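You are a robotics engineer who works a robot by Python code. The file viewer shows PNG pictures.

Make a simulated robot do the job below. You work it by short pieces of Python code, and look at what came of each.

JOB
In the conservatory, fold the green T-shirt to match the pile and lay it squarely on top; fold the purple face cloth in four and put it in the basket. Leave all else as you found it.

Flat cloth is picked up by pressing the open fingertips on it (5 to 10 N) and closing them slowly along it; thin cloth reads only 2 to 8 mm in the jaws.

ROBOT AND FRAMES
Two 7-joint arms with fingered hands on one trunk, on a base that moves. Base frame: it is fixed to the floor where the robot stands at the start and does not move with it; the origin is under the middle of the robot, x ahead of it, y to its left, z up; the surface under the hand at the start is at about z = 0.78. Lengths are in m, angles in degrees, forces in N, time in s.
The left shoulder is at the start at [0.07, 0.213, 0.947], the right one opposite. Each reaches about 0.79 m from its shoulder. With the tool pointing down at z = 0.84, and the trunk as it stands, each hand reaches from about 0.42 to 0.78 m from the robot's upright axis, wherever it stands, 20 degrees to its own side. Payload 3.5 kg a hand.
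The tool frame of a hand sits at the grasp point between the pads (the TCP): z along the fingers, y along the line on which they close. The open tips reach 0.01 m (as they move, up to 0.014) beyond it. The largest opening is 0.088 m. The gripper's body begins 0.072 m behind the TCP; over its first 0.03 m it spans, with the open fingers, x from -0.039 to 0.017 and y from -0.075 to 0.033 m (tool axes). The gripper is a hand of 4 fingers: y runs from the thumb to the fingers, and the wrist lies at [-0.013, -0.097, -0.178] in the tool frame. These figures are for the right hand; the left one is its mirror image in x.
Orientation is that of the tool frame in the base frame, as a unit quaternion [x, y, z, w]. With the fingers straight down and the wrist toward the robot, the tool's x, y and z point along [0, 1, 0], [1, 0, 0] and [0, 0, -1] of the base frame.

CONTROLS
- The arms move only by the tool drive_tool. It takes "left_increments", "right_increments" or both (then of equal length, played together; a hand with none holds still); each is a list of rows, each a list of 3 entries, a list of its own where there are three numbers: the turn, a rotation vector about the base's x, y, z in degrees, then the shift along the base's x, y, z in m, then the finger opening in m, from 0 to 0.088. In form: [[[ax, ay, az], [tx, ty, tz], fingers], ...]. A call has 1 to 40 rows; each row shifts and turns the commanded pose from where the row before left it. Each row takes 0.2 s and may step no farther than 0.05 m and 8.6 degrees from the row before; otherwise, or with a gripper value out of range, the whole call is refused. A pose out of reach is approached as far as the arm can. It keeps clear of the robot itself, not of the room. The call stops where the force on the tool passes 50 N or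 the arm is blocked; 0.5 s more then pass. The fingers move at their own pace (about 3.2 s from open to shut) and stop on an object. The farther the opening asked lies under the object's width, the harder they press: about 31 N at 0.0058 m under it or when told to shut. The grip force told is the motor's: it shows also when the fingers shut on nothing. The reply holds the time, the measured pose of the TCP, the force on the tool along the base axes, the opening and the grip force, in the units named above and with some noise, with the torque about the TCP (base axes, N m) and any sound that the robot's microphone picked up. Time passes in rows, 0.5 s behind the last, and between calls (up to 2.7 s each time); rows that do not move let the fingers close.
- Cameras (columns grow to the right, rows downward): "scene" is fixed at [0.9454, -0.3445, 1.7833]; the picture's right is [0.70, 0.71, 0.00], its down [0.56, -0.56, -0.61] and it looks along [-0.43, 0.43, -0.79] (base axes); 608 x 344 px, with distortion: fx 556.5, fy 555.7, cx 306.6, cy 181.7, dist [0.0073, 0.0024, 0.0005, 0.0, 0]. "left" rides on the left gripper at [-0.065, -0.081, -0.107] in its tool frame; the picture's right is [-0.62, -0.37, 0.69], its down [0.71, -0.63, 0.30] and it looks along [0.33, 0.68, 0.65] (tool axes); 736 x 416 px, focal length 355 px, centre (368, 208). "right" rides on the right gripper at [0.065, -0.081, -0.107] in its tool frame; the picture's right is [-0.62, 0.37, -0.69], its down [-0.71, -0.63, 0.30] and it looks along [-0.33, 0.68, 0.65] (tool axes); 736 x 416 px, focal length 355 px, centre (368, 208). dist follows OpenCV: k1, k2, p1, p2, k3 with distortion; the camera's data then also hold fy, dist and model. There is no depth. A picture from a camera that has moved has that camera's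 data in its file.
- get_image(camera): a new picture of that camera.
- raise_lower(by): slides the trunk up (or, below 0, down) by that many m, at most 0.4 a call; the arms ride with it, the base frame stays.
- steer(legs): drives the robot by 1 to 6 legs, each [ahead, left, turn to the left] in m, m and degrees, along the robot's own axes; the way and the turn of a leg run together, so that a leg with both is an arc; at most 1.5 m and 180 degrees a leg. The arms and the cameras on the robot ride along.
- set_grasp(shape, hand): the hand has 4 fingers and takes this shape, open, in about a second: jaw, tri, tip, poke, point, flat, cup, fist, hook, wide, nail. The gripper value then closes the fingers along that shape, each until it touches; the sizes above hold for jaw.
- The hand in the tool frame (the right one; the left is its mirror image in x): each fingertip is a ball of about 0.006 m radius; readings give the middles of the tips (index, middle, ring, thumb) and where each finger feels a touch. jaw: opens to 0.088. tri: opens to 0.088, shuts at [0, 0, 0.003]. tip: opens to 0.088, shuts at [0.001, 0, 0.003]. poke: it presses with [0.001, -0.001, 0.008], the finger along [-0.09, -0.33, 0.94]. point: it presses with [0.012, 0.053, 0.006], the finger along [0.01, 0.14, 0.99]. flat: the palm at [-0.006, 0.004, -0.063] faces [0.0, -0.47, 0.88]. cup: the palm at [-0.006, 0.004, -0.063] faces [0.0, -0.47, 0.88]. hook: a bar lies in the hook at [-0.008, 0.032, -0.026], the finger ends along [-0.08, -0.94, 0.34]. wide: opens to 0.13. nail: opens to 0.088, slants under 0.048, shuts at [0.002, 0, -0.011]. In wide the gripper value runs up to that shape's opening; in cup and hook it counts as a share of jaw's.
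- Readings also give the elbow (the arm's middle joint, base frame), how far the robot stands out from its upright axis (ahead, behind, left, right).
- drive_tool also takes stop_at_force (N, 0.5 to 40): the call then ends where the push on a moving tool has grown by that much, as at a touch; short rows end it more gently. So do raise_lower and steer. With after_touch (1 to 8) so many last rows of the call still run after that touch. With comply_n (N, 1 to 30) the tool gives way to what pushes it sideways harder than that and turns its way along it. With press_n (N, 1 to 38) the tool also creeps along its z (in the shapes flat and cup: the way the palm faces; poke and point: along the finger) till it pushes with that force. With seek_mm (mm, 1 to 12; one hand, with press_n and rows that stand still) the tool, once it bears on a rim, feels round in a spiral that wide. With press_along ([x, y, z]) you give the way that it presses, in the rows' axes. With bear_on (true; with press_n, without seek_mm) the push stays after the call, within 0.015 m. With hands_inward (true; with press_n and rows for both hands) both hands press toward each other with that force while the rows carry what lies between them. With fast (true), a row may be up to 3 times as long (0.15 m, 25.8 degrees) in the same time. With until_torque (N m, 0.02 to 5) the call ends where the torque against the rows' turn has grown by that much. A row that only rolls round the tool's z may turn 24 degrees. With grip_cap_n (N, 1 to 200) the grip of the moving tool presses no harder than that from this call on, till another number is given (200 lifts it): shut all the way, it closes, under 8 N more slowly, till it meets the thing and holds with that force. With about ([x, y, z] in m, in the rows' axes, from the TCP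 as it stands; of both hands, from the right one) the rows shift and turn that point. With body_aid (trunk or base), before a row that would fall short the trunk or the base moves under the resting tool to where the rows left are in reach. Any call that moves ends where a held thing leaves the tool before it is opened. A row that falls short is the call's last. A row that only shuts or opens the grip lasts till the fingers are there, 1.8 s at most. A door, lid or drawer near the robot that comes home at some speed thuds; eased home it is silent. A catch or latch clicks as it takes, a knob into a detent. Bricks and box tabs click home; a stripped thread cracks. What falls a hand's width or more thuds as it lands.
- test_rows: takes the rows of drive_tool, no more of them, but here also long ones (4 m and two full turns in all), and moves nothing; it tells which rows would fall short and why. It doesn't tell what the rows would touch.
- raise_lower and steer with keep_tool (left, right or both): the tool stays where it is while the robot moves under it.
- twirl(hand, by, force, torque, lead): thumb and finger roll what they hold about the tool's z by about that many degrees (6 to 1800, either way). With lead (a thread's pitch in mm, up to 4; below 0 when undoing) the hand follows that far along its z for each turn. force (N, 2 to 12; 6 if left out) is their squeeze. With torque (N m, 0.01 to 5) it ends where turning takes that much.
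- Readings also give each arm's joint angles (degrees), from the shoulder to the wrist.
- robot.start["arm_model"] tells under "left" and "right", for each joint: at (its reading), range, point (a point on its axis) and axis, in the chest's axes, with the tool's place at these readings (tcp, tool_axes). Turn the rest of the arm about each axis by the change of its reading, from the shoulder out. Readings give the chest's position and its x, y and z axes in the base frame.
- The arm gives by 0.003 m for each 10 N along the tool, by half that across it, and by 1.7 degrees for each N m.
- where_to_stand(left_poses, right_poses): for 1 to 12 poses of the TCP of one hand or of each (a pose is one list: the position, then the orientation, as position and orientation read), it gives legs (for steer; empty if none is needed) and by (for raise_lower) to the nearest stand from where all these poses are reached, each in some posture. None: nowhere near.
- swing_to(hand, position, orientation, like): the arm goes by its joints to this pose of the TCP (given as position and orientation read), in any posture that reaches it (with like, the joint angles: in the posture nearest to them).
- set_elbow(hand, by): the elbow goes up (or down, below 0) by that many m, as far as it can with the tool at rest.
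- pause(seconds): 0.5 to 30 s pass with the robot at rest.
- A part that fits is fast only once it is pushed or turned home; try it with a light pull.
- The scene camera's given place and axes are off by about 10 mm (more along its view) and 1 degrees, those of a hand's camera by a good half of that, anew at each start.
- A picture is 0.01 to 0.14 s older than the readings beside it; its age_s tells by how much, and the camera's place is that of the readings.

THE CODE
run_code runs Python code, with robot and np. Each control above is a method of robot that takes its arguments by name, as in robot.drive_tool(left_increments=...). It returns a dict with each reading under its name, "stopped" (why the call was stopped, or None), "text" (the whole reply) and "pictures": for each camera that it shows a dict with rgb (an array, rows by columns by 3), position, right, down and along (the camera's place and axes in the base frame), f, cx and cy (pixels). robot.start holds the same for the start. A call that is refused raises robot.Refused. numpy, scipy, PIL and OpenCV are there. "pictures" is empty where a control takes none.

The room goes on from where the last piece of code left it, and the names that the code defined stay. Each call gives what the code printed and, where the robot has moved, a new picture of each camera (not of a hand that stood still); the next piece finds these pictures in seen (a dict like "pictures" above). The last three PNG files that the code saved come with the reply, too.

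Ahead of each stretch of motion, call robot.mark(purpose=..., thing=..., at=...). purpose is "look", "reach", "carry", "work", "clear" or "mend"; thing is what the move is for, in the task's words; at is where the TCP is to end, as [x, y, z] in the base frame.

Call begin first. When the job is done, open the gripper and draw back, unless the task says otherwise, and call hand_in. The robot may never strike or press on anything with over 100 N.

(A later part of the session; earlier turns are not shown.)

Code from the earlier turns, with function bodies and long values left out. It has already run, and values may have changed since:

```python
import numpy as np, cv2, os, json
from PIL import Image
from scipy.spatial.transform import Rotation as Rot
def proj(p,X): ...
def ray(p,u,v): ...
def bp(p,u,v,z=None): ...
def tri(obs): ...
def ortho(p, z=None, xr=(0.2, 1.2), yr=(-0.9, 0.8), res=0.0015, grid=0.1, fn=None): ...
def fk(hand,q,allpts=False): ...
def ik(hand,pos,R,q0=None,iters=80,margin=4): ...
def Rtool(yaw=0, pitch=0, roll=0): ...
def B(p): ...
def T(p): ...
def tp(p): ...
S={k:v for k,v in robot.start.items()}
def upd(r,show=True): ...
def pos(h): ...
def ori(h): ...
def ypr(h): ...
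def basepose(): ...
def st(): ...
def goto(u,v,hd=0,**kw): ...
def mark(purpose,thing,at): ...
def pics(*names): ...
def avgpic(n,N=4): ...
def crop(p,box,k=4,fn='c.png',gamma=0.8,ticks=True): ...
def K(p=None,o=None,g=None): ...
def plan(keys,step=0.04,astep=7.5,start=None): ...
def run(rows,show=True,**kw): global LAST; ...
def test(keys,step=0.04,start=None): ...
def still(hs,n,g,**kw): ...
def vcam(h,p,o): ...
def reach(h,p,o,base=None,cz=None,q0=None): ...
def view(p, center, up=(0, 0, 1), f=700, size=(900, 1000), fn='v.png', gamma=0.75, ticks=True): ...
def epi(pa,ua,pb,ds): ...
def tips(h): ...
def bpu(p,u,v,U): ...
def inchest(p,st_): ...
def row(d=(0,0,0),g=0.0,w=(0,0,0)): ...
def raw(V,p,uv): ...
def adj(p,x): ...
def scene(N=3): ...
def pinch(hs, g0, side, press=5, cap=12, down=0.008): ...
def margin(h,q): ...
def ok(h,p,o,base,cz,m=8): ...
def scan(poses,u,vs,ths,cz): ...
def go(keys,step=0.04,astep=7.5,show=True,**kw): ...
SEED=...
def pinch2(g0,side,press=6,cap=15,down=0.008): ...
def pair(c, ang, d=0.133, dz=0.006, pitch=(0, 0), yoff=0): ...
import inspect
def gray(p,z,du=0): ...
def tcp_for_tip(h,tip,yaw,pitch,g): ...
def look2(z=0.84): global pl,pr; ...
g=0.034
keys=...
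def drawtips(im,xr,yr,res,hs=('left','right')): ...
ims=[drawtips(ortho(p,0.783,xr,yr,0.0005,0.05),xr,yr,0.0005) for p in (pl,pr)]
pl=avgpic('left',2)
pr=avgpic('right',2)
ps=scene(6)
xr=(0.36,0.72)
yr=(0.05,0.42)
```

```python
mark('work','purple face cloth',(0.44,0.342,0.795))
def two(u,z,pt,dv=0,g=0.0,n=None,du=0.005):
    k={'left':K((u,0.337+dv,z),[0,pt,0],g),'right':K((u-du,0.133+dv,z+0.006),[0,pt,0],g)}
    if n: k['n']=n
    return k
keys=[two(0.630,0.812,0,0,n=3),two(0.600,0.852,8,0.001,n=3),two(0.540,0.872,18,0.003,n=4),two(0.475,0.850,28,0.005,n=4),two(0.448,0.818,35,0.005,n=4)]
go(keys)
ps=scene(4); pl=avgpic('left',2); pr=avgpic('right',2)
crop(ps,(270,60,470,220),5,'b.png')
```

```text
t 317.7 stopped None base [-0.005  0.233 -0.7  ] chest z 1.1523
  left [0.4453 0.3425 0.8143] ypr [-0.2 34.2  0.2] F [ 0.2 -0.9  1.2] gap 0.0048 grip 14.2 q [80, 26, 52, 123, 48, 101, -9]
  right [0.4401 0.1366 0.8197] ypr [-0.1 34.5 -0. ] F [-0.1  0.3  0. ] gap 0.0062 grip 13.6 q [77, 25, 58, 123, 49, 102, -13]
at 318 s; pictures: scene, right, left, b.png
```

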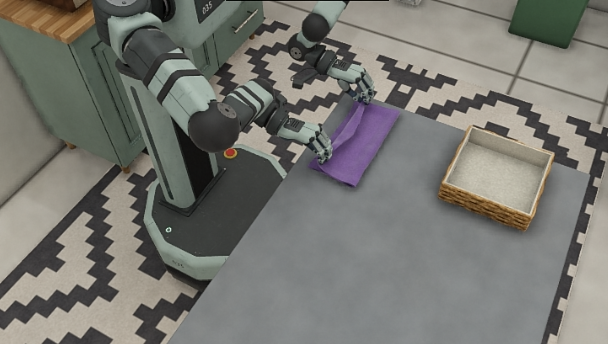

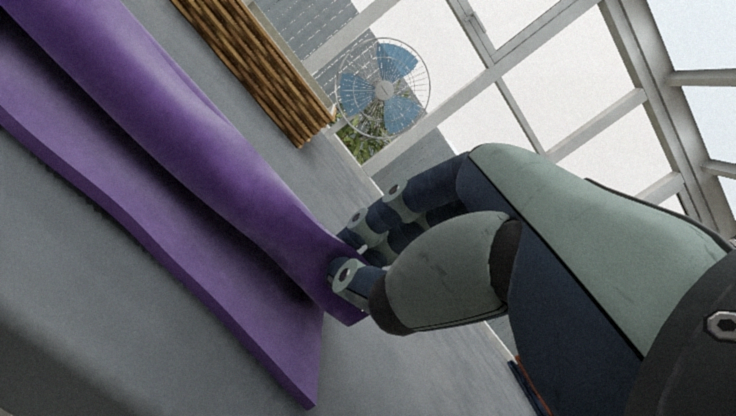

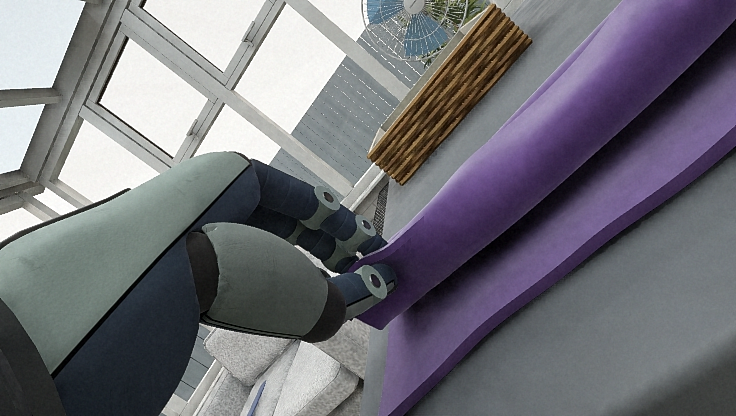

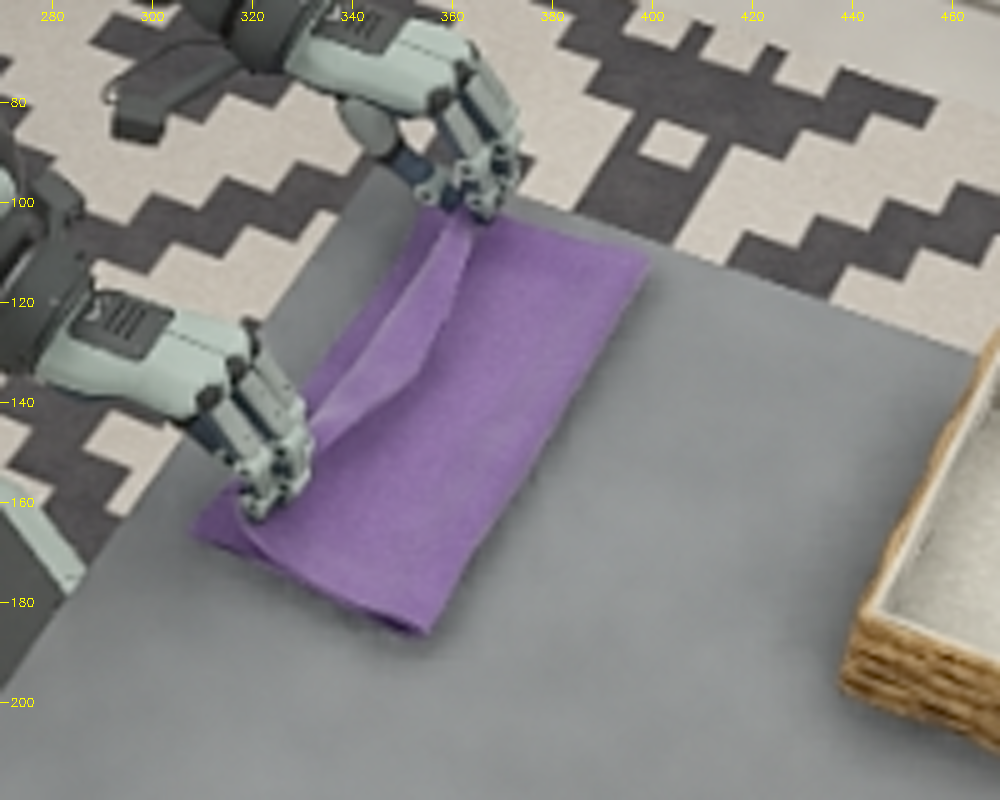

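```python
ps=scene(6)
xr=(0.36,0.62);yr=(0.05,0.42)
i1=drawtips(ortho(ps,0.785,xr,yr,0.0005,0.05),xr,yr,0.0005);i2=drawtips(ortho(ps,0.81,xr,yr,0.0005,0.05),xr,yr,0.0005)
Image.fromarray(np.vstack([i1,i2])).save('a.png')
print(bp(pr,310,409,0.783),bp(pl,380,415,0.783),bp(pl,490,335,0.783),bp(pr,140,250,0.783))
```

```text
[0.40664815 0.1236459  0.783     ] [0.41923505 0.37727355 0.783     ] [0.41441813 0.31977883 0.783     ] [0.41501224 0.20145242 0.783     ]
at 318 s; pictures: a.png
```

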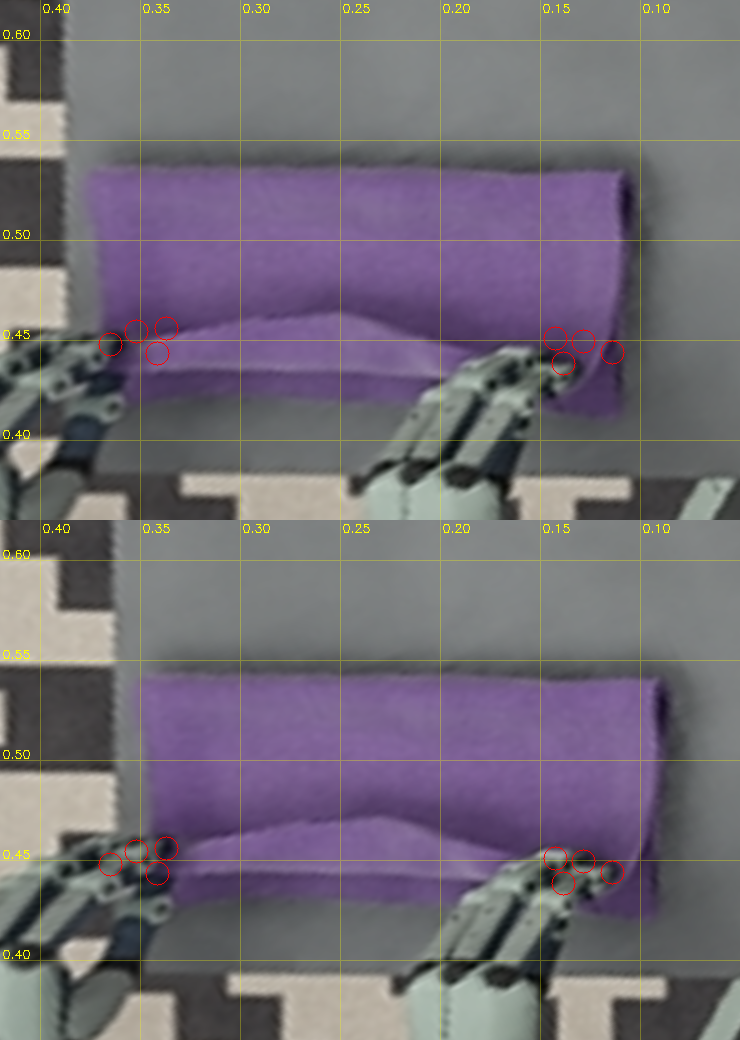

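```python
go([{'left':K((0.440,0.349,0.818),[0,37,0],0.0),'right':K((0.435,0.130,0.824),[0,37,0],0.0),'n':4}])
ps=scene(4); pl=avgpic('left',2); pr=avgpic('right',2)
crop(ps,(270,60,470,220),5,'b.png')
```

```text
t 319.0 stopped None base [-0.005  0.233 -0.7  ] chest z 1.1523
  left [0.44   0.3474 0.8184] ypr [-0.2 37.2 -0.1] F [ 0.2 -6.1  1.3] gap 0.0048 grip 13.6 q [80, 26, 50, 124, 48, 105, -7]
  right [0.4347 0.1319 0.8239] ypr [-0.1 36.7  0.4] F [ 0.1  5.3 -0.5] gap 0.006 grip 13.8 q [77, 25, 56, 124, 50, 105, -11]
at 319 s; pictures: scene, right, left, b.png
```

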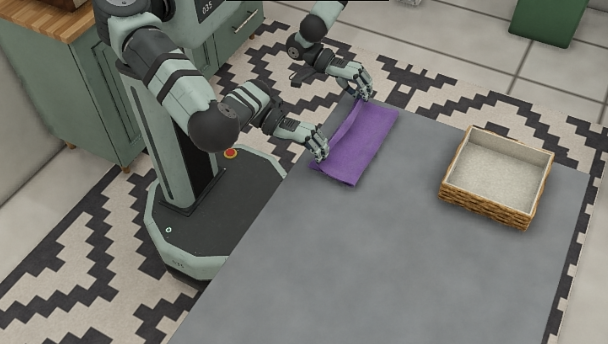

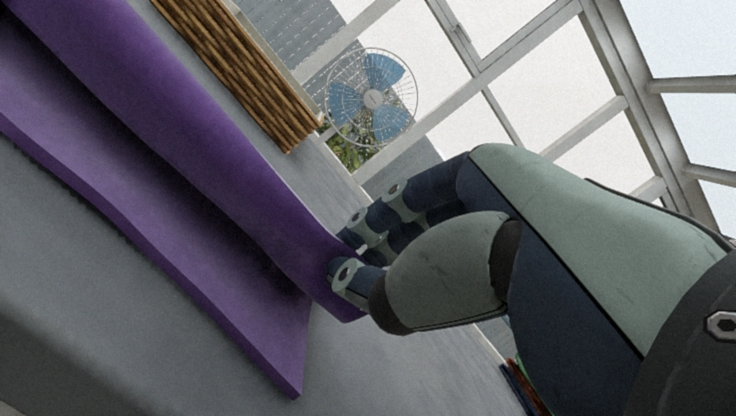

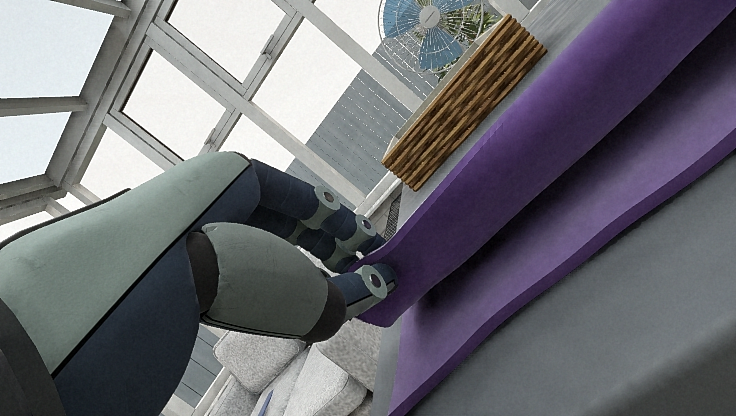

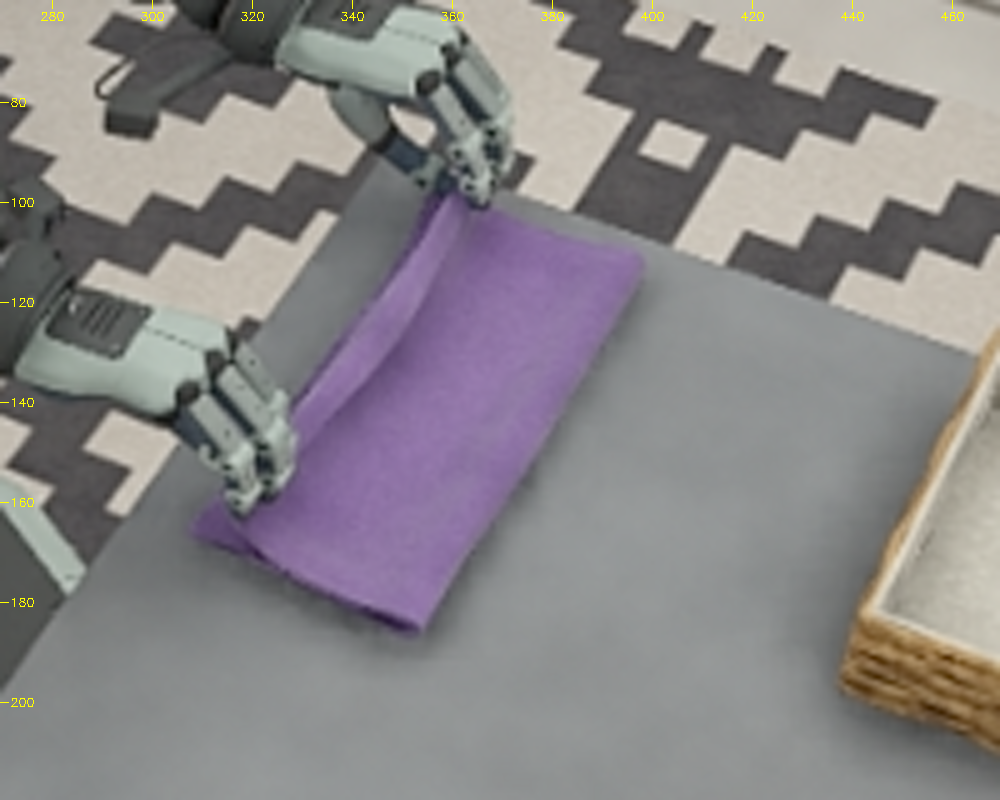

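```python
def two2(ul,z,pt,vl,vr,g,n):
    return {'left':K((ul,vl,z),[0,pt,0],g),'right':K((ul-0.005,vr,z+0.006),[0,pt,0],g),'n':n}
keys=[two2(0.438,0.803,44,0.347,0.132,0.0,4)]
keys2=[two2(0.442,0.808,44,0.345,0.134,0.022,5),two2(0.415,0.822,42,0.345,0.134,0.026,4),two2(0.42,0.87,25,0.345,0.12,0.035,4)]
test(keys+keys2)
```

```text
17 rows: every row is in reach
left fingertips at the last pose, as now bent (base frame): [[0.309, 0.454, 0.87], [0.303, 0.468, 0.87], [0.293, 0.479, 0.871], [0.296, 0.454, 0.867]]
right fingertips at the last pose, as now bent (base frame): [[0.37, 0.247, 0.877], [0.373, 0.232, 0.877], [0.372, 0.217, 0.877], [0.359, 0.238, 0.875]]
at 319 s; pictures: scene
```

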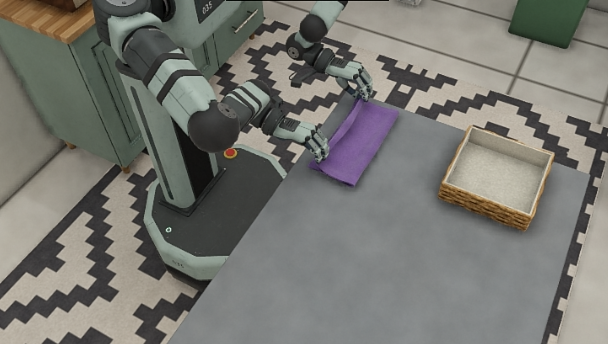

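```python
keys2=[two2(0.442,0.808,44,0.345,0.134,0.022,5),two2(0.405,0.808,34,0.345,0.134,0.024,5),two2(0.405,0.86,20,0.345,0.125,0.035,4)]
test(keys+keys2)
go(keys)
mark('clear','purple face cloth',(0.405,0.345,0.86))
go(keys2)
ps=scene(4); pl=avgpic('left',2); pr=avgpic('right',2)
crop(ps,(270,60,470,220),5,'b.png')
```

```text
18 rows: every row is in reach
left fingertips at the last pose, as now bent (base frame): [[0.294, 0.449, 0.859], [0.288, 0.463, 0.859], [0.279, 0.475, 0.86], [0.281, 0.45, 0.857]]
right fingertips at the last pose, as now bent (base frame): [[0.354, 0.247, 0.866], [0.357, 0.232, 0.866], [0.356, 0.217, 0.866], [0.343, 0.238, 0.865]]
t 320.2 stopped None base [-0.005  0.233 -0.7  ] chest z 1.1523
  left [0.4381 0.3472 0.8038] ypr [-0.1 44.1  0.1] F [ 0.1 -5.7  1.6] gap 0.0046 grip 14.3 q [76, 20, 45, 118, 47, 114, -1]
  right [0.4326 0.1319 0.8095] ypr [ 0.4 44.3 -0.3] F [-0.1  5.1 -0.3] gap 0.0057 grip 13.9 q [74, 20, 50, 118, 50, 115, -4]
t 324.1 stopped None base [-0.005  0.233 -0.7  ] chest z 1.1518
  left [0.4042 0.3469 0.8582] ypr [ 0.1 20.3 -0.1] F [ 0.4 -0.3  0.6] gap 0.0343 grip 0.1 q [66, 48, 77, 140, 17, 92, -64]
  right [0.3998 0.1236 0.8653] ypr [-0.1 19.9 -0.1] F [-0.2  0.3 -0.3] gap 0.0337 grip 0.0 q [60, 47, 85, 140, 17, 93, -71]
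at 324 s; pictures: scene, right, left, b.png
```

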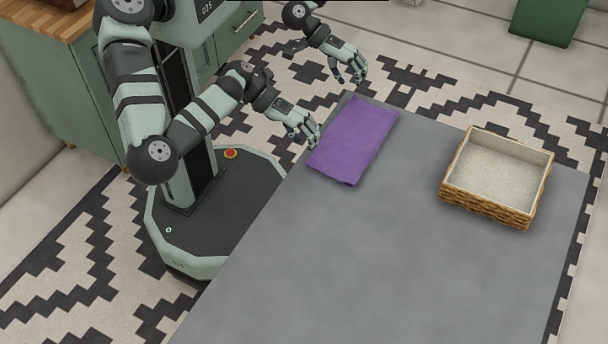

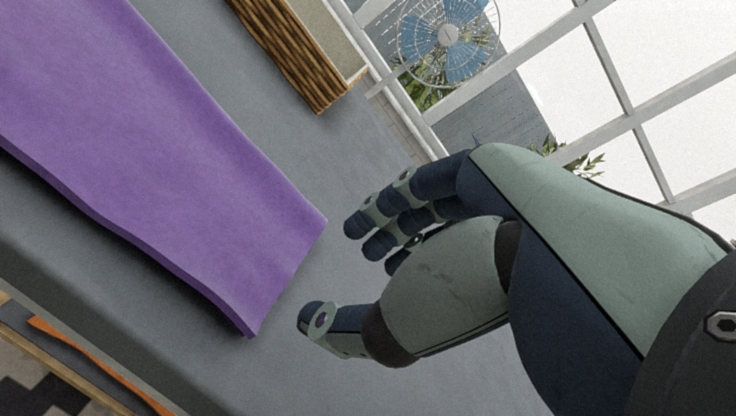

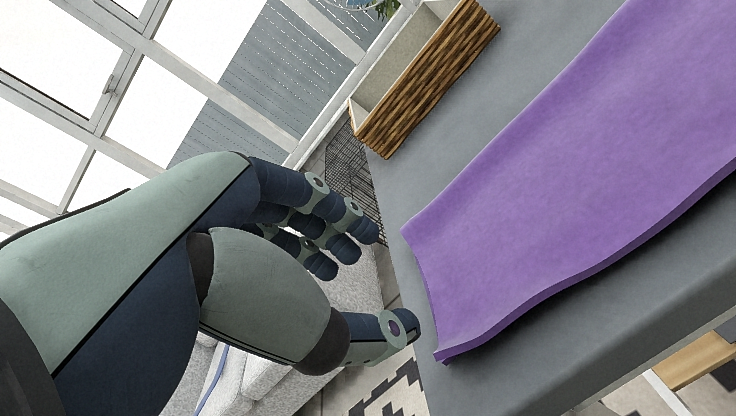

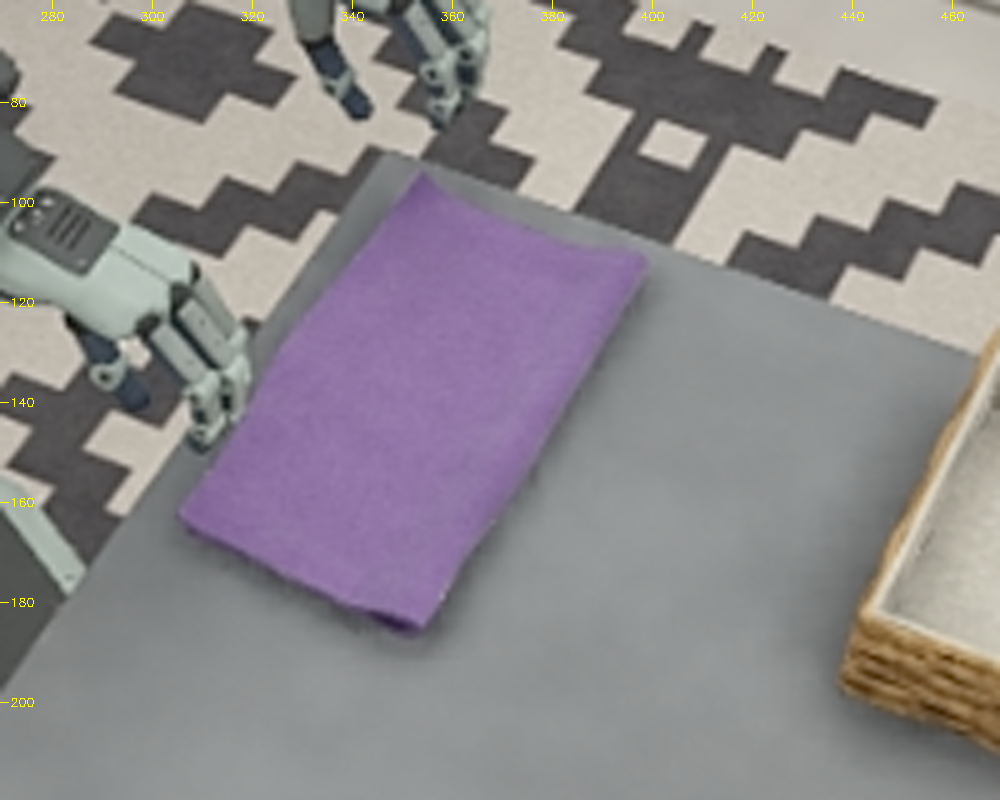

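```python
ps=scene(6)
xr=(0.36,0.60);yr=(0.06,0.42)
Image.fromarray(np.vstack([ortho(ps,0.790,xr,yr,0.0005,0.05),np.maximum(ortho(pl,0.79,xr,yr,0.0005,0.05)*(np.arange(720)<360)[None,:,None],ortho(pr,0.79,xr,yr,0.0005,0.05)*(np.arange(720)>=360)[None,:,None]).astype(np.uint8)])).save('a.png')
b=basepose()
for h,p,o in [('right',(0.47,0.36,0.793),[90,-5,0]),('right',(0.47,0.24,0.88),[90,15,0]),('right',(0.47,0.135,0.812),[90,33,0]),
              ('left',(0.47,0.125,0.787),[-90,-5,0]),('left',(0.47,0.24,0.88),[-90,15,0]),('left',(0.47,0.35,0.81),[-90,44,0])]:
    print(h,p,o,reach(h,p,o))
```

```text
right (0.47, 0.36, 0.793) [90, -5, 0] (array([  71.20147001,   -5.44695146,  100.35698943,   52.26661045,   62.02083466,    1.99912387, -130.6255006 ]), np.float64(0.00011094820918275633))
right (0.47, 0.24, 0.88) [90, 15, 0] (array([  84.19896514,   32.2263059 ,   83.23423179,   91.0521198 ,   34.48567628,  -21.27416973, -114.9573612 ]), np.float64(2.338472947472972e-05))
right (0.47, 0.135, 0.812) [90, 33, 0] (array([  80.73744122,   41.93559393,   54.64258671,   79.48470844,  -12.18013641,  -46.88672192, -112.48574151]), np.float64(0.00024730406550432896))
left (0.47, 0.125, 0.787) [-90, -5, 0] (array([  77.32909175,    1.99139587,   85.06494317,   63.50928459,   51.49288298,   -6.67493645, -118.5806907 ]), np.float64(1.900764336931448e-05))
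left (0.47, 0.24, 0.88) [-90, 15, 0] (array([  92.43774513,   35.49717074,   69.40572758,   94.49644874,   22.8175637 ,  -24.04743432, -109.47396399]), np.float64(7.78642676546299e-06))
left (0.47, 0.35, 0.81) [-90, 44, 0] (array([ 88.98587727, -19.        ,  -4.36309317, 108.67098894,  80.        , 111.        ,  64.84217167]), np.float64(0.17382075628877106))
at 324 s; pictures: a.png
```

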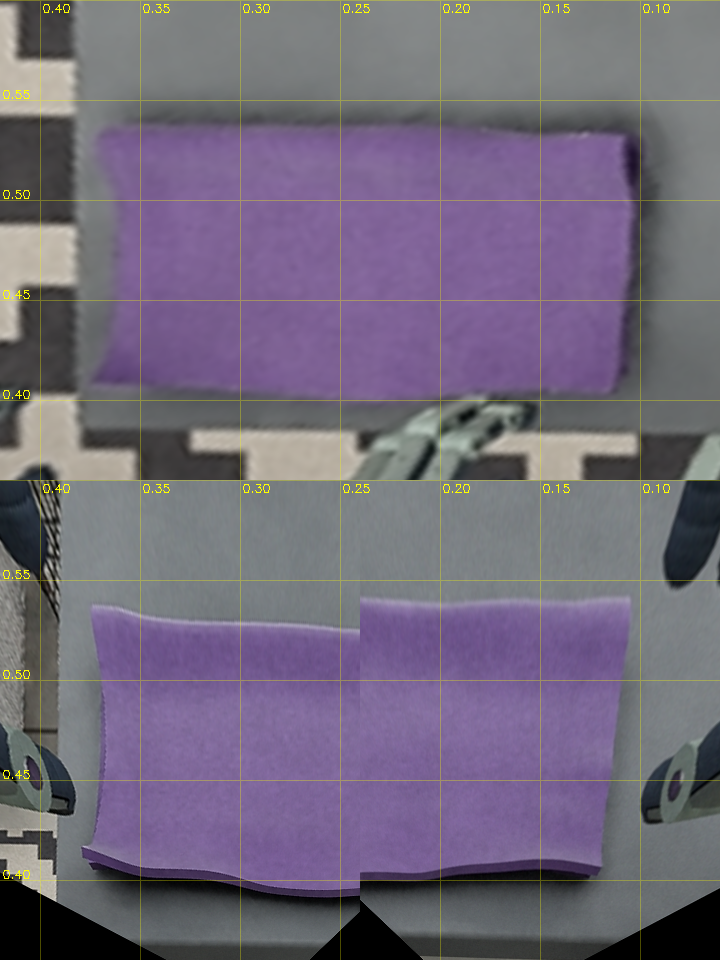

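```python
g=0.04
keys=[{'left':K((0.45,0.26,0.89),[-45,5,0],g),'right':K((0.43,0.0,0.93),[30,5,0],0.05)},
      {'left':K((0.458,0.14,0.85),[-86,-5,0],g),'right':K((0.45,-0.07,0.95),[55,-10,0],0.05)},
      {'left':K((0.459,0.126,0.815),[-90,-6,0],g),'n':3}]
fold=[{'left':K((0.459,0.145,0.787),[-90,-6,0],0)},{'left':K((0.459,0.18,0.85),[-90,8,0],0)},{'left':K((0.459,0.24,0.872),[-90,18,0],0)},{'left':K((0.459,0.31,0.85),[-90,28,0],0)},{'left':K((0.459,0.345,0.808),[-90,42,0],0)},{'left':K((0.459,0.385,0.812),[-90,34,0],0)}]
test(keys+fold)
```

```text
28 rows: left hand would fall short: row 3, 4, 5, 6, 7, 8, 9, 10, 11, 12, 13 (row 3: joint 3, 7 at its end (1 is at the shoulder); short by 0.007 m and 4.0 degrees; another posture of the arm reaches the last pose; with body_aid the robot looks for a place from which the rows are in reach)
right hand would fall short: row 2, 3, 4, 5, 6, 7, 8, 9, 10, 11, 12, 13 (row 2: joint 4 at its end (1 is at the shoulder); short by 0.018 m and 4.0 degrees; another posture of the arm reaches the last pose; with body_aid the robot looks for a place from which the rows are in reach)
left fingertips at the last pose, as now bent (base frame): [[0.325, 0.483, 0.822], [0.338, 0.488, 0.823], [0.352, 0.493, 0.826], [0.318, 0.523, 0.797]]
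right fingertips at the last pose, as now bent (base frame): [[0.453, 0.091, 0.943], [0.467, 0.086, 0.943], [0.48, 0.084, 0.946], [0.444, 0.045, 0.952]]
at 324 s; pictures: scene
```

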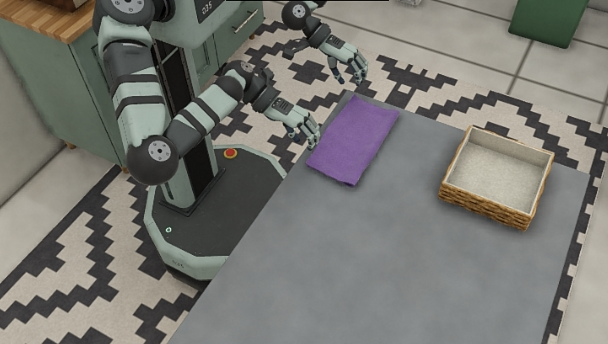

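```python
for ua,pa,ya in [(0.50,-5,-15),(0.52,-8,-25),(0.48,-10,-10)]:
    keys=[{'left':K((ua,0.31,0.88),[ya,pa,0],g),'right':K((ua,0.05,0.91),[10,pa,0],0.05)},
      {'left':K((0.465,0.145,0.85),[-84,-6,0],g),'right':K((0.46,-0.07,0.95),[55,-10,0],0.05)},
      {'left':K((0.459,0.126,0.815),[-90,-6,0],g),'n':3}]
    test(keys+fold)
print([ (j['range']) for j in robot.start['arm_model']['left']['joints']] if 'joints' in robot.start['arm_model']['left'] else robot.start['arm_model']['left'].keys())
```

```text
30 rows: left hand would fall short: row 3, 4, 5, 6, 7, 8, 9, 10, 11, 12, 13, 14, 15, 16, 18, 20, 21, 22, 23, 24, 25, 26, 27, 28, 29 (row 3: joint 3, 7 at its end (1 is at the shoulder); short by 0.006 m and 2.0 degrees; another posture of the arm reaches the last pose; with body_aid the robot looks for a place from which the rows are in reach)
right hand would fall short: row 3, 4, 5, 6, 7, 8, 9, 10, 11, 12, 13, 14, 15 (row 3: joint 3, 7 at its end (1 is at the shoulder); short by 0.029 m and 6.0 degrees; another posture of the arm reaches the last pose; with body_aid the robot looks for a place from which the rows are in reach)
left fingertips at the last pose, as now bent (base frame): [[0.325, 0.483, 0.821], [0.339, 0.488, 0.822], [0.352, 0.493, 0.825], [0.318, 0.523, 0.797]]
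right fingertips at the last pose, as now bent (base frame): [[0.463, 0.094, 0.943], [0.477, 0.089, 0.943], [0.49, 0.0
29 rows: left hand would fall short: row 3, 4, 5, 6, 7, 8, 9, 10, 11, 12, 13, 14, 15, 17, 19, 20, 21, 22, 23, 24, 25, 26, 27, 28 (row 3: joint 3, 7 at its end (1 is at the shoulder); short by 0.022 m and 6.0 degrees; another posture of the arm reaches the last pose; with body_aid the robot looks for a place from which the rows are in reach)
right hand would fall short: row 3, 4, 5, 6, 7, 8, 9, 10, 11, 12, 13, 14 (row 3: joint 3, 7 at its end (1 is at the shoulder); short by 0.02 m and 4.0 degrees; another posture of the arm reaches the last pose; with body_aid the robot looks for a place from which the rows are in reach)
left fingertips at the last pose, as now bent (base frame): [[0.325, 0.483, 0.821], [0.339, 0.488, 0.822], [0.352, 0.493, 0.825], [0.318, 0.523, 0.797]]
right fingertips at the last pose, as now bent (base frame): [[0.463, 0.094, 0.943], [0.477, 0.089, 0.943], [0.49, 0.087, 0.946
31 rows: left hand would fall short: row 4, 5, 6, 7, 8, 9, 10, 11, 12, 13, 14, 15, 16, 17, 19, 21, 22, 23, 24, 25, 26, 27, 28, 29, 30 (row 4: joint 3, 7 at its end (1 is at the shoulder); short by 0.008 m and 3.0 degrees; another posture of the arm reaches the last pose; with body_aid the robot looks for a place from which the rows are in reach)
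right hand would fall short: row 3, 4, 5, 6, 7, 8, 9, 10, 11, 12, 13, 14, 15, 16 (row 3: joint 3, 7 at its end (1 is at the shoulder); short by 0.027 m and 7.0 degrees; another posture of the arm reaches the last pose; with body_aid the robot looks for a place from which the rows are in reach)
left fingertips at the last pose, as now bent (base frame): [[0.325, 0.483, 0.821], [0.339, 0.488, 0.822], [0.352, 0.493, 0.825], [0.318, 0.523, 0.797]]
right fingertips at the last pose, as now bent (base frame): [[0.463, 0.094, 0.943], [0.477, 0.089, 0.943], [0.49
dict_keys(['at', 'range', 'point', 'axis', 'slides', 'tcp', 'tool_axes'])
at 324 s; pictures: scene
```

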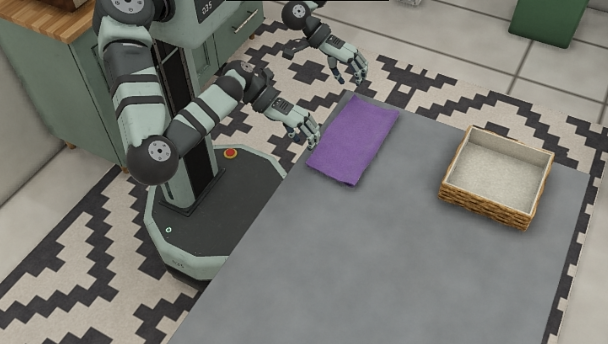

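```python
print(robot.start['arm_model']['left']['range'])
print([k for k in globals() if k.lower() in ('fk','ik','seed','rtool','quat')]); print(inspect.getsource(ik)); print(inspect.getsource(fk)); print(SEED)
b=basepose()
for p,o in [((0.459,0.128,0.87),[-90,-6,0]),((0.459,0.126,0.787),[-90,-6,0]),((0.459,0.24,0.872),[-90,18,0]),((0.459,0.345,0.808),[-90,42,0])]:
    print(np.round(ok('left',p,o,b,1.152)))
print(S['left_elbow'] if 'left_elbow' in S else [k for k in S if 'elbow' in k])
```

```text
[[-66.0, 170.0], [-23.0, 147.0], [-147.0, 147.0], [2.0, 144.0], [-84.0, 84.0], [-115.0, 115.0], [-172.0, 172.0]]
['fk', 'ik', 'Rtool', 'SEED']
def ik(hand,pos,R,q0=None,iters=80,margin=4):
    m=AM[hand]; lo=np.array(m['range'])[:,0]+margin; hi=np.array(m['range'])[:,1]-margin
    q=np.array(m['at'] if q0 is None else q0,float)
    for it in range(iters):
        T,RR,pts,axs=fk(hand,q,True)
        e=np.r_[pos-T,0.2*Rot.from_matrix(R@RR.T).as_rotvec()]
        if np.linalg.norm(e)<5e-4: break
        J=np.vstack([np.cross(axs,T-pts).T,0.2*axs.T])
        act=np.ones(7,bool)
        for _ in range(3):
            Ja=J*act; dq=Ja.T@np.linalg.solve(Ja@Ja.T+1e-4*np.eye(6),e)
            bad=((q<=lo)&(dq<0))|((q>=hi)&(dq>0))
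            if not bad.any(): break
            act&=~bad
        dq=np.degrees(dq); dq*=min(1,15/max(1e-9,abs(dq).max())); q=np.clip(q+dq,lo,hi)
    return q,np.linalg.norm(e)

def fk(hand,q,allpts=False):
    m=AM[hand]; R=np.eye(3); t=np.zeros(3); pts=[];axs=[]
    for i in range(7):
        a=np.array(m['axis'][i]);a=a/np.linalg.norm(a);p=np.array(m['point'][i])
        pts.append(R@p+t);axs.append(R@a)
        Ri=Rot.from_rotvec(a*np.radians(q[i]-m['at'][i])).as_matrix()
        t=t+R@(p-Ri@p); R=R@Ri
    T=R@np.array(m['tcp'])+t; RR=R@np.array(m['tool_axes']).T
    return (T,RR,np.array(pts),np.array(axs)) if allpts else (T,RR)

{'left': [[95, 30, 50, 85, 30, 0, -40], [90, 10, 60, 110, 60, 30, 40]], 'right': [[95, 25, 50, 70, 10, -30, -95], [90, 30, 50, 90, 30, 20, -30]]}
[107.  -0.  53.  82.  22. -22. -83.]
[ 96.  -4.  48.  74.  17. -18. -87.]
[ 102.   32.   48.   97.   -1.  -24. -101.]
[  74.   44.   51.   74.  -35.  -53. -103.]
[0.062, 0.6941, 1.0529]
at 324 s; pictures: none, as the robot has not moved
```

```python
def jpath(h,q1,n=10):
    b=basepose(); cz=S['chest position'][2]; Rb=Rot.from_euler('z',b[2],degrees=True).as_matrix()
    q0=np.array(S[h+'_joint angles'],float)
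    for s in np.linspace(0,1,n+1):
        Tt,RR,pts,axs=fk(h,q0+(np.array(q1)-q0)*s,True)
        P=Rb@Tt+[b[0],b[1],cz]; R_=Rb@RR
        cam=P+R_@np.array([-0.065 if h=='left' else 0.065,-0.081,-0.107])
        print(round(s,1),np.round(P,3),'cam',np.round(cam,3),'elbow',np.round(Rb@pts[3]+[b[0],b[1],cz],2))
qL=ok('left',(0.459,0.128,0.86),[-90,-6,0],b,1.152); print(qL)
jpath('left',qL)
test([{'right':K((0.43,-0.05,0.91),[15,14,0],0.05)}])
test([{'right':K((0.47,-0.06,0.91),[25,8,0],0.05)}])
```

```text
[105.95549484  -0.46206333  52.74516469  81.23668684  21.63275593 -21.29766197 -83.85763509]
0.0 [0.4   0.346 0.855] cam [0.287 0.281 0.927] elbow [0.26 0.64 1.05]
0.1 [0.414 0.304 0.843] cam [0.294 0.26  0.918] elbow [0.28 0.62 1.06]
0.2 [0.425 0.265 0.833] cam [0.3   0.242 0.912] elbow [0.3  0.6  1.07]
0.3 [0.431 0.23  0.825] cam [0.307 0.228 0.908] elbow [0.32 0.58 1.08]
0.4 [0.436 0.201 0.82 ] cam [0.315 0.217 0.906] elbow [0.33 0.56 1.1 ]
0.5 [0.44  0.177 0.818] cam [0.325 0.21  0.907] elbow [0.34 0.54 1.12]
0.6 [0.443 0.159 0.818] cam [0.336 0.205 0.911] elbow [0.35 0.51 1.13]
0.7 [0.446 0.145 0.822] cam [0.349 0.202 0.92 ] elbow [0.36 0.49 1.15]
0.8 [0.45  0.136 0.83 ] cam [0.364 0.2   0.933] elbow [0.36 0.46 1.17]
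0.9 [0.455 0.131 0.843] cam [0.379 0.199 0.951] elbow [0.36 0.44 1.19]
1.0 [0.459 0.128 0.86 ] cam [0.394 0.198 0.975] elbow [0.35 0.42 1.21]
5 rows: right hand would fall short: row 2, 3, 4, 5 (row 2: joint 4 at its end (1 is at the shoulder); short by 0.019 m and 2.0 degrees; another posture of the arm reaches the last pose; with body_aid the robot looks for a place from which the rows are in reach)
right fingertips at the last pose, as now bent (base frame): [[0.443, 0.098, 0.912], [0.451, 0.085, 0.912], [0.458, 0.074, 0.916], [0.407, 0.069, 0.902]]
6 rows: right hand would fall short: row 2, 3, 4, 5, 6 (row 2: joint 4 at its end (1 is at the shoulder); short by 0.028 m and 4.0 degrees; another posture of the arm reaches the last pose; with body_aid the robot looks for a place from which the rows are in reach)
right fingertips at the last pose, as now bent (base frame): [[0.481, 0.103, 0.91], [0.491, 0.092, 0.91], [0.5, 0.083, 0.913], [0.45, 0.068, 0.905]]
at 324 s; pictures: scene
```

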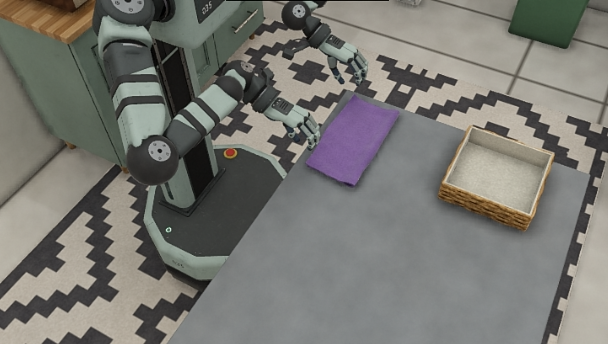

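```python
qR,e=reach('right',(0.46,-0.08,0.95),[50,-10,0],q0=[125,25,40,110,10,-15,-70]); print(qR,e)
jpath('right',qR)
qL=ok('left',(0.459,0.128,0.875),[-90,-6,0],b,1.152)
def quat(o):
    Rm=Rtool(*o); Rb=np.array([B(Rm[:,i]) for i in range(3)]).T
    return Rot.from_matrix(Rb).as_quat().tolist()
print(quat(ypr('left')),S['left_orientation'])
```

```text
[146.14401218  48.59635167  15.11461692 105.27063785  25.81177017 -26.91341744 -85.87942507] 1.9416856102058024e-05
0.0 [0.396 0.123 0.862] cam [0.283 0.188 0.934] elbow [ 0.25 -0.18  1.03]
0.1 [0.411 0.135 0.854] cam [0.289 0.183 0.925] elbow [ 0.26 -0.18  1.06]
0.2 [0.424 0.138 0.846] cam [0.298 0.171 0.918] elbow [ 0.27 -0.18  1.09]
0.3 [0.437 0.131 0.84 ] cam [0.31  0.152 0.915] elbow [ 0.27 -0.18  1.12]
0.4 [0.448 0.115 0.837] cam [0.323 0.126 0.917] elbow [ 0.27 -0.19  1.15]
0.5 [0.459 0.091 0.84 ] cam [0.337 0.096 0.926] elbow [ 0.27 -0.19  1.18]
0.6 [0.467 0.06  0.848] cam [0.351 0.062 0.941] elbow [ 0.26 -0.19  1.21]
0.7 [0.473 0.026 0.864] cam [0.363 0.026 0.965] elbow [ 0.25 -0.19  1.23]
0.8 [ 0.474 -0.01   0.887] cam [ 0.371 -0.011  0.994] elbow [ 0.23 -0.19  1.26]
0.9 [ 0.47  -0.046  0.916] cam [ 0.374 -0.048  1.03 ] elbow [ 0.21 -0.2   1.28]
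1.0 [ 0.46 -0.08  0.95] cam [ 0.371 -0.085  1.069] elbow [ 0.19 -0.2   1.3 ]
[0.5818984675753393, 0.7938614832557035, 0.14197522748401759, 0.10498168229452007] [0.582, 0.794, 0.142, 0.105]
at 324 s; pictures: none, as the robot has not moved
```

```python
mark('clear','purple face cloth',(0.46,-0.08,0.95))
upd(robot.swing_to(hand='right',position=B((0.46,-0.08,0.95)).tolist(),orientation=quat([50,-10,0]),like=[float(x) for x in qR]),False)
mark('reach','purple face cloth',(0.459,0.126,0.80))
upd(robot.swing_to(hand='left',position=B((0.459,0.128,0.875)).tolist(),orientation=quat([-90,-6,0]),like=[float(x) for x in qL]),False)
g=0.04
go([{'left':K((0.459,0.126,0.815),[-90,-6,0],g),'n':4}])
test(fold)
ps=scene(4); pl=avgpic('left',3); pr=avgpic('right',3)
xr=(0.37,0.57);yr=(0.05,0.30)
ims=[drawtips(ortho(p,0.786,xr,yr,0.0005,0.05),xr,yr,0.0005,('left',)) for p in (pl,pr,ps)]
Image.fromarray(np.hstack(ims)).save('a.png')
```

```text
t 333.0 stopped None base [-0.005  0.233 -0.7  ] chest z 1.1518
  left [0.4576 0.1264 0.8149] ypr [-90.4  -5.8   0.2] F [-0.3 -0.   0.1] gap 0.0391 grip 0.1 q [100, -2, 49, 79, 18, -18, -86]
  right [ 0.4599 -0.0802  0.9496] ypr [ 49.9 -10.   -0.1] F [-0.2  0.2 -0.1] gap 0.0339 grip 0.1 q [148, 48, 13, 107, 24, -26, -85]
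11 rows: every row is in reach
left fingertips at the last pose, as now bent (base frame): [[0.326, 0.481, 0.823], [0.339, 0.486, 0.824], [0.352, 0.491, 0.827], [0.318, 0.525, 0.796]]
at 333 s; pictures: scene, right, left, a.png
```

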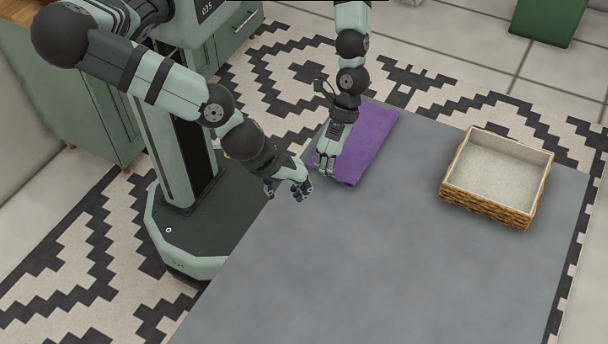

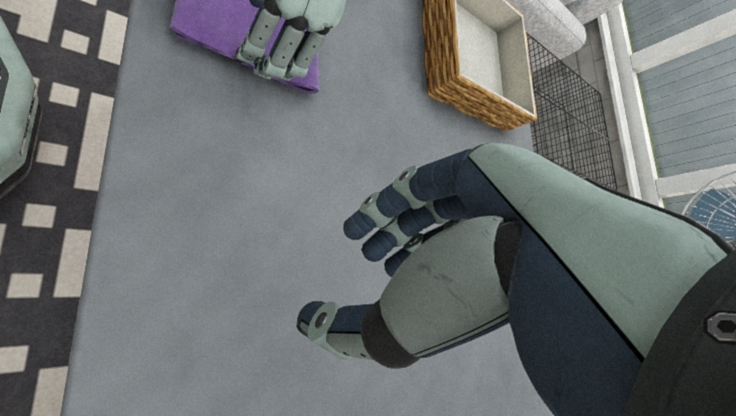

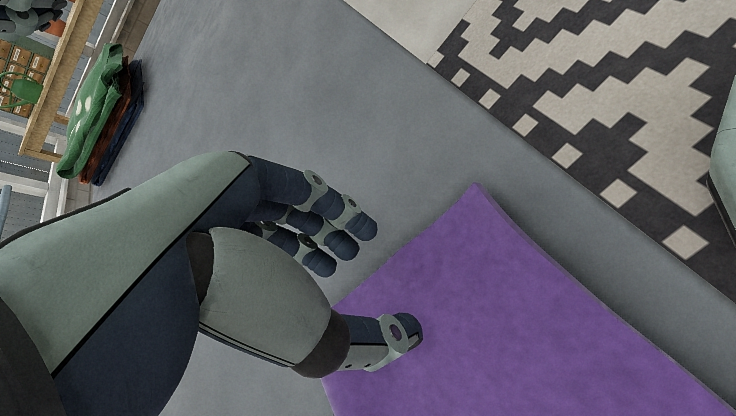

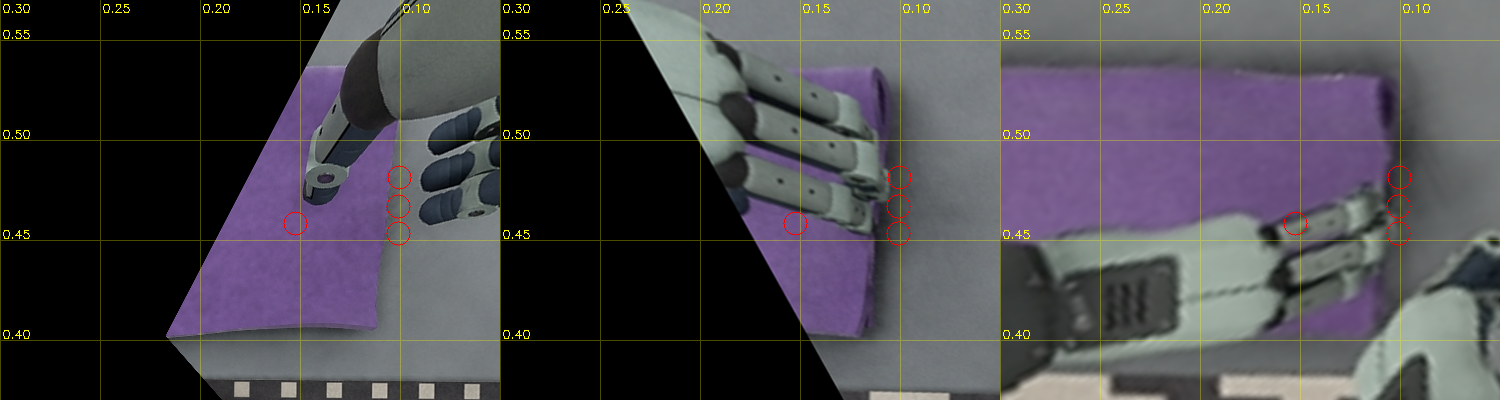

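```python
crop(pl,(40,30,170,200),6,'c.png')
def pinch3(h,g0,press=6,cap=14,down=0.008,last=0.003):
    y=ori(h)[:,1].copy(); y[2]=0; y/=np.linalg.norm(y)
    n=int(np.ceil((g0-0.015)/0.005)); gs=np.linspace(g0,0.015,n+1)
    rr=[row((0,0,-down),g0)]+[row(g=g0)]*4
    for i in range(n): rr.append(row(-y*(gs[i]-gs[i+1])/2,gs[i+1]))
    rr+=[row(-y*last,0.0)]*3+[row(g=0.0)]*2
    run({h+'_increments':rr},press_n=press,grip_cap_n=cap); print(S[h+'_fingertips'])
go([{'left':K((0.465,0.122,0.800),[-92,-6,0],g),'n':2}],show=False)
pinch3('left',g)
ps=scene(4); pl=avgpic('left',2); pr=avgpic('right',2)
crop(ps,(270,60,470,220),5,'b.png'); crop(pr,(150,0,350,120),5,'a.png')
```

```text
t 337.2 stopped None base [-0.005  0.233 -0.7  ] chest z 1.1518
  left [0.4662 0.1425 0.7863] ypr [-91.9  -6.1   0. ] F [-0.9 -1.6  5.6] gap 0.0137 grip 14.1 q [97, -2, 46, 75, 15, -20, -89]
  right [ 0.4596 -0.0802  0.9497] ypr [ 49.9 -10.   -0.1] F [-0.2  0.4 -0.1] gap 0.0339 grip 0.0 q [147, 48, 13, 107, 24, -26, -85]
[[-0.0049, 0.0111, 0.0021], [0.01, 0.0136, 0.0035], [0.0237, 0.0088, 0.0002], [-0.0009, -0.005, -0.0003]]
at 337 s; pictures: scene, left, c.png, b.png, a.png
```

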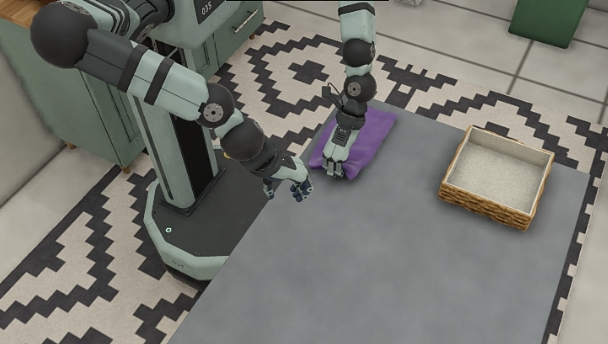

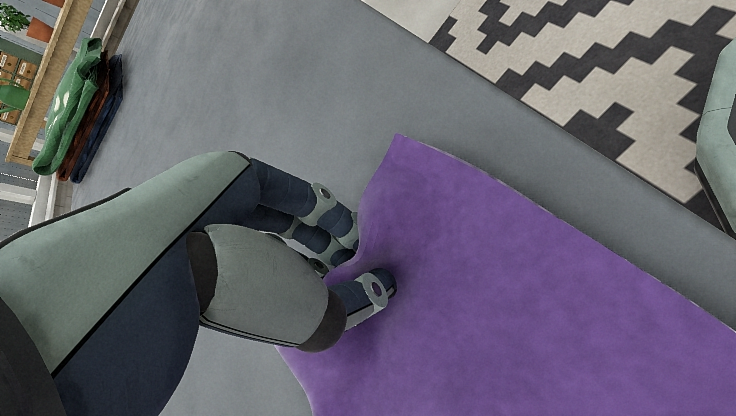

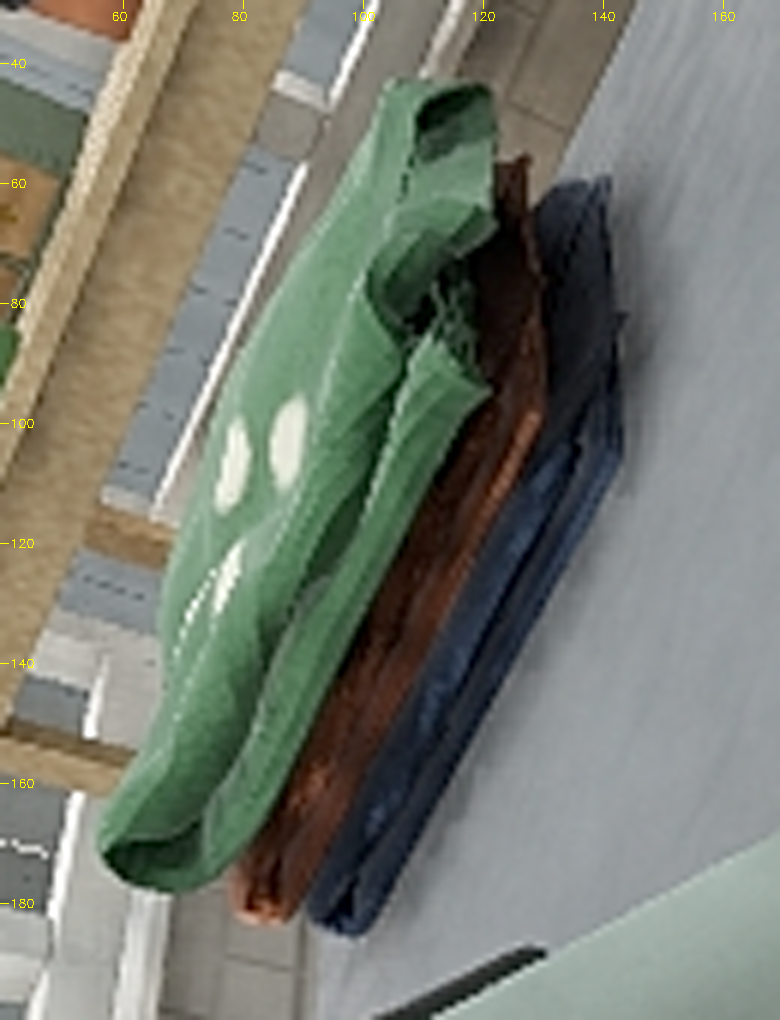

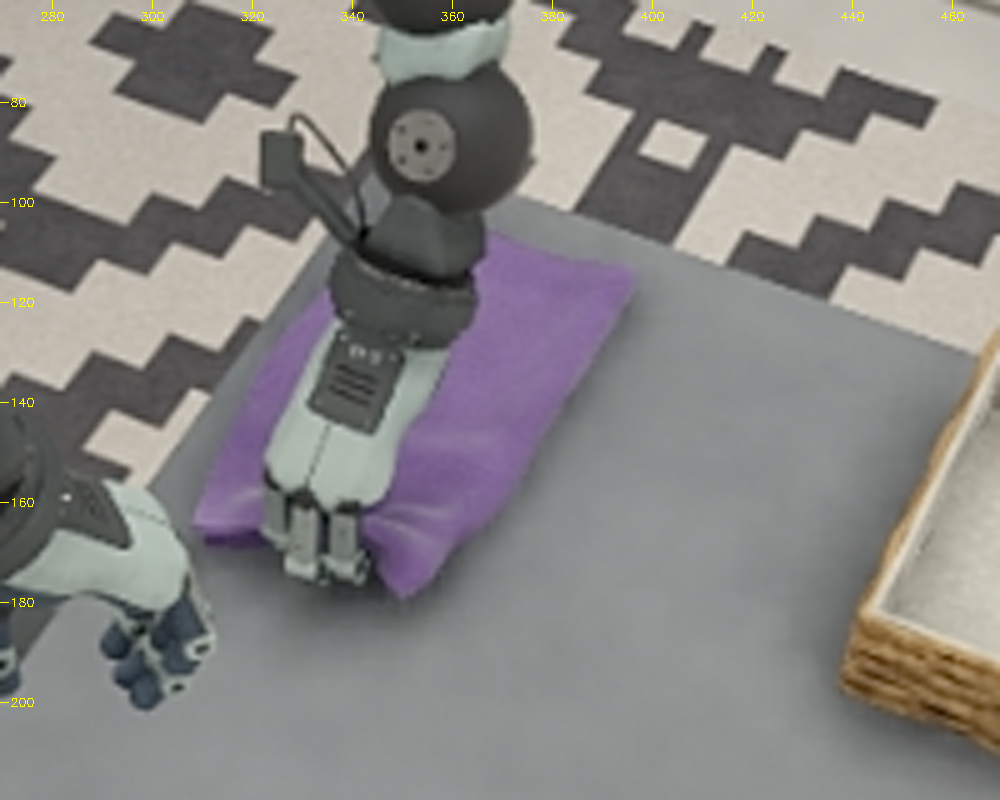

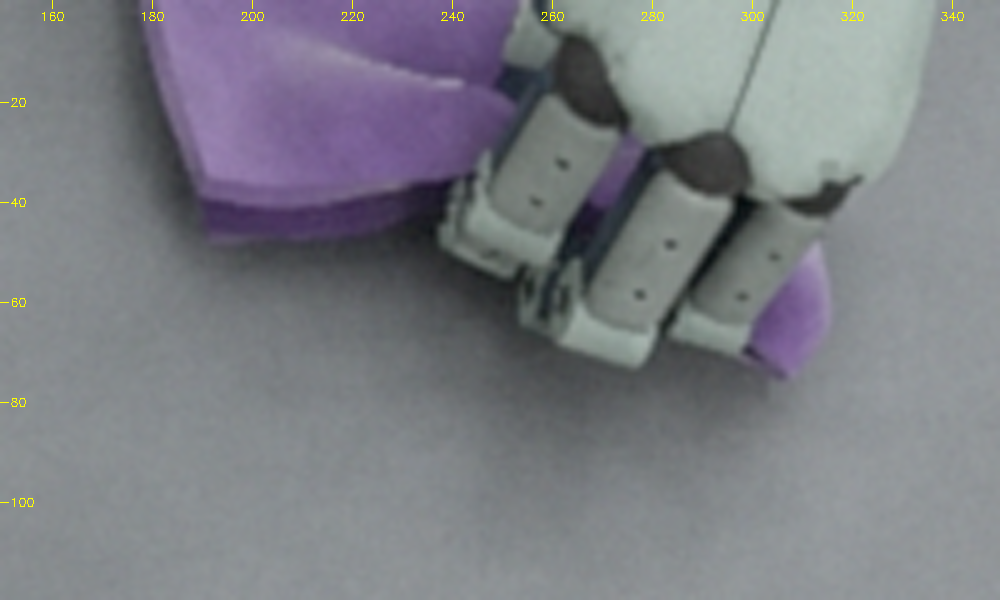

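```python
ps=scene(6)
xr=(0.36,0.60);yr=(0.06,0.42)
Image.fromarray(drawtips(ortho(ps,0.790,xr,yr,0.0005,0.05),xr,yr,0.0005,('left',))).save('a.png')
```

```text
at 337 s; pictures: a.png
```

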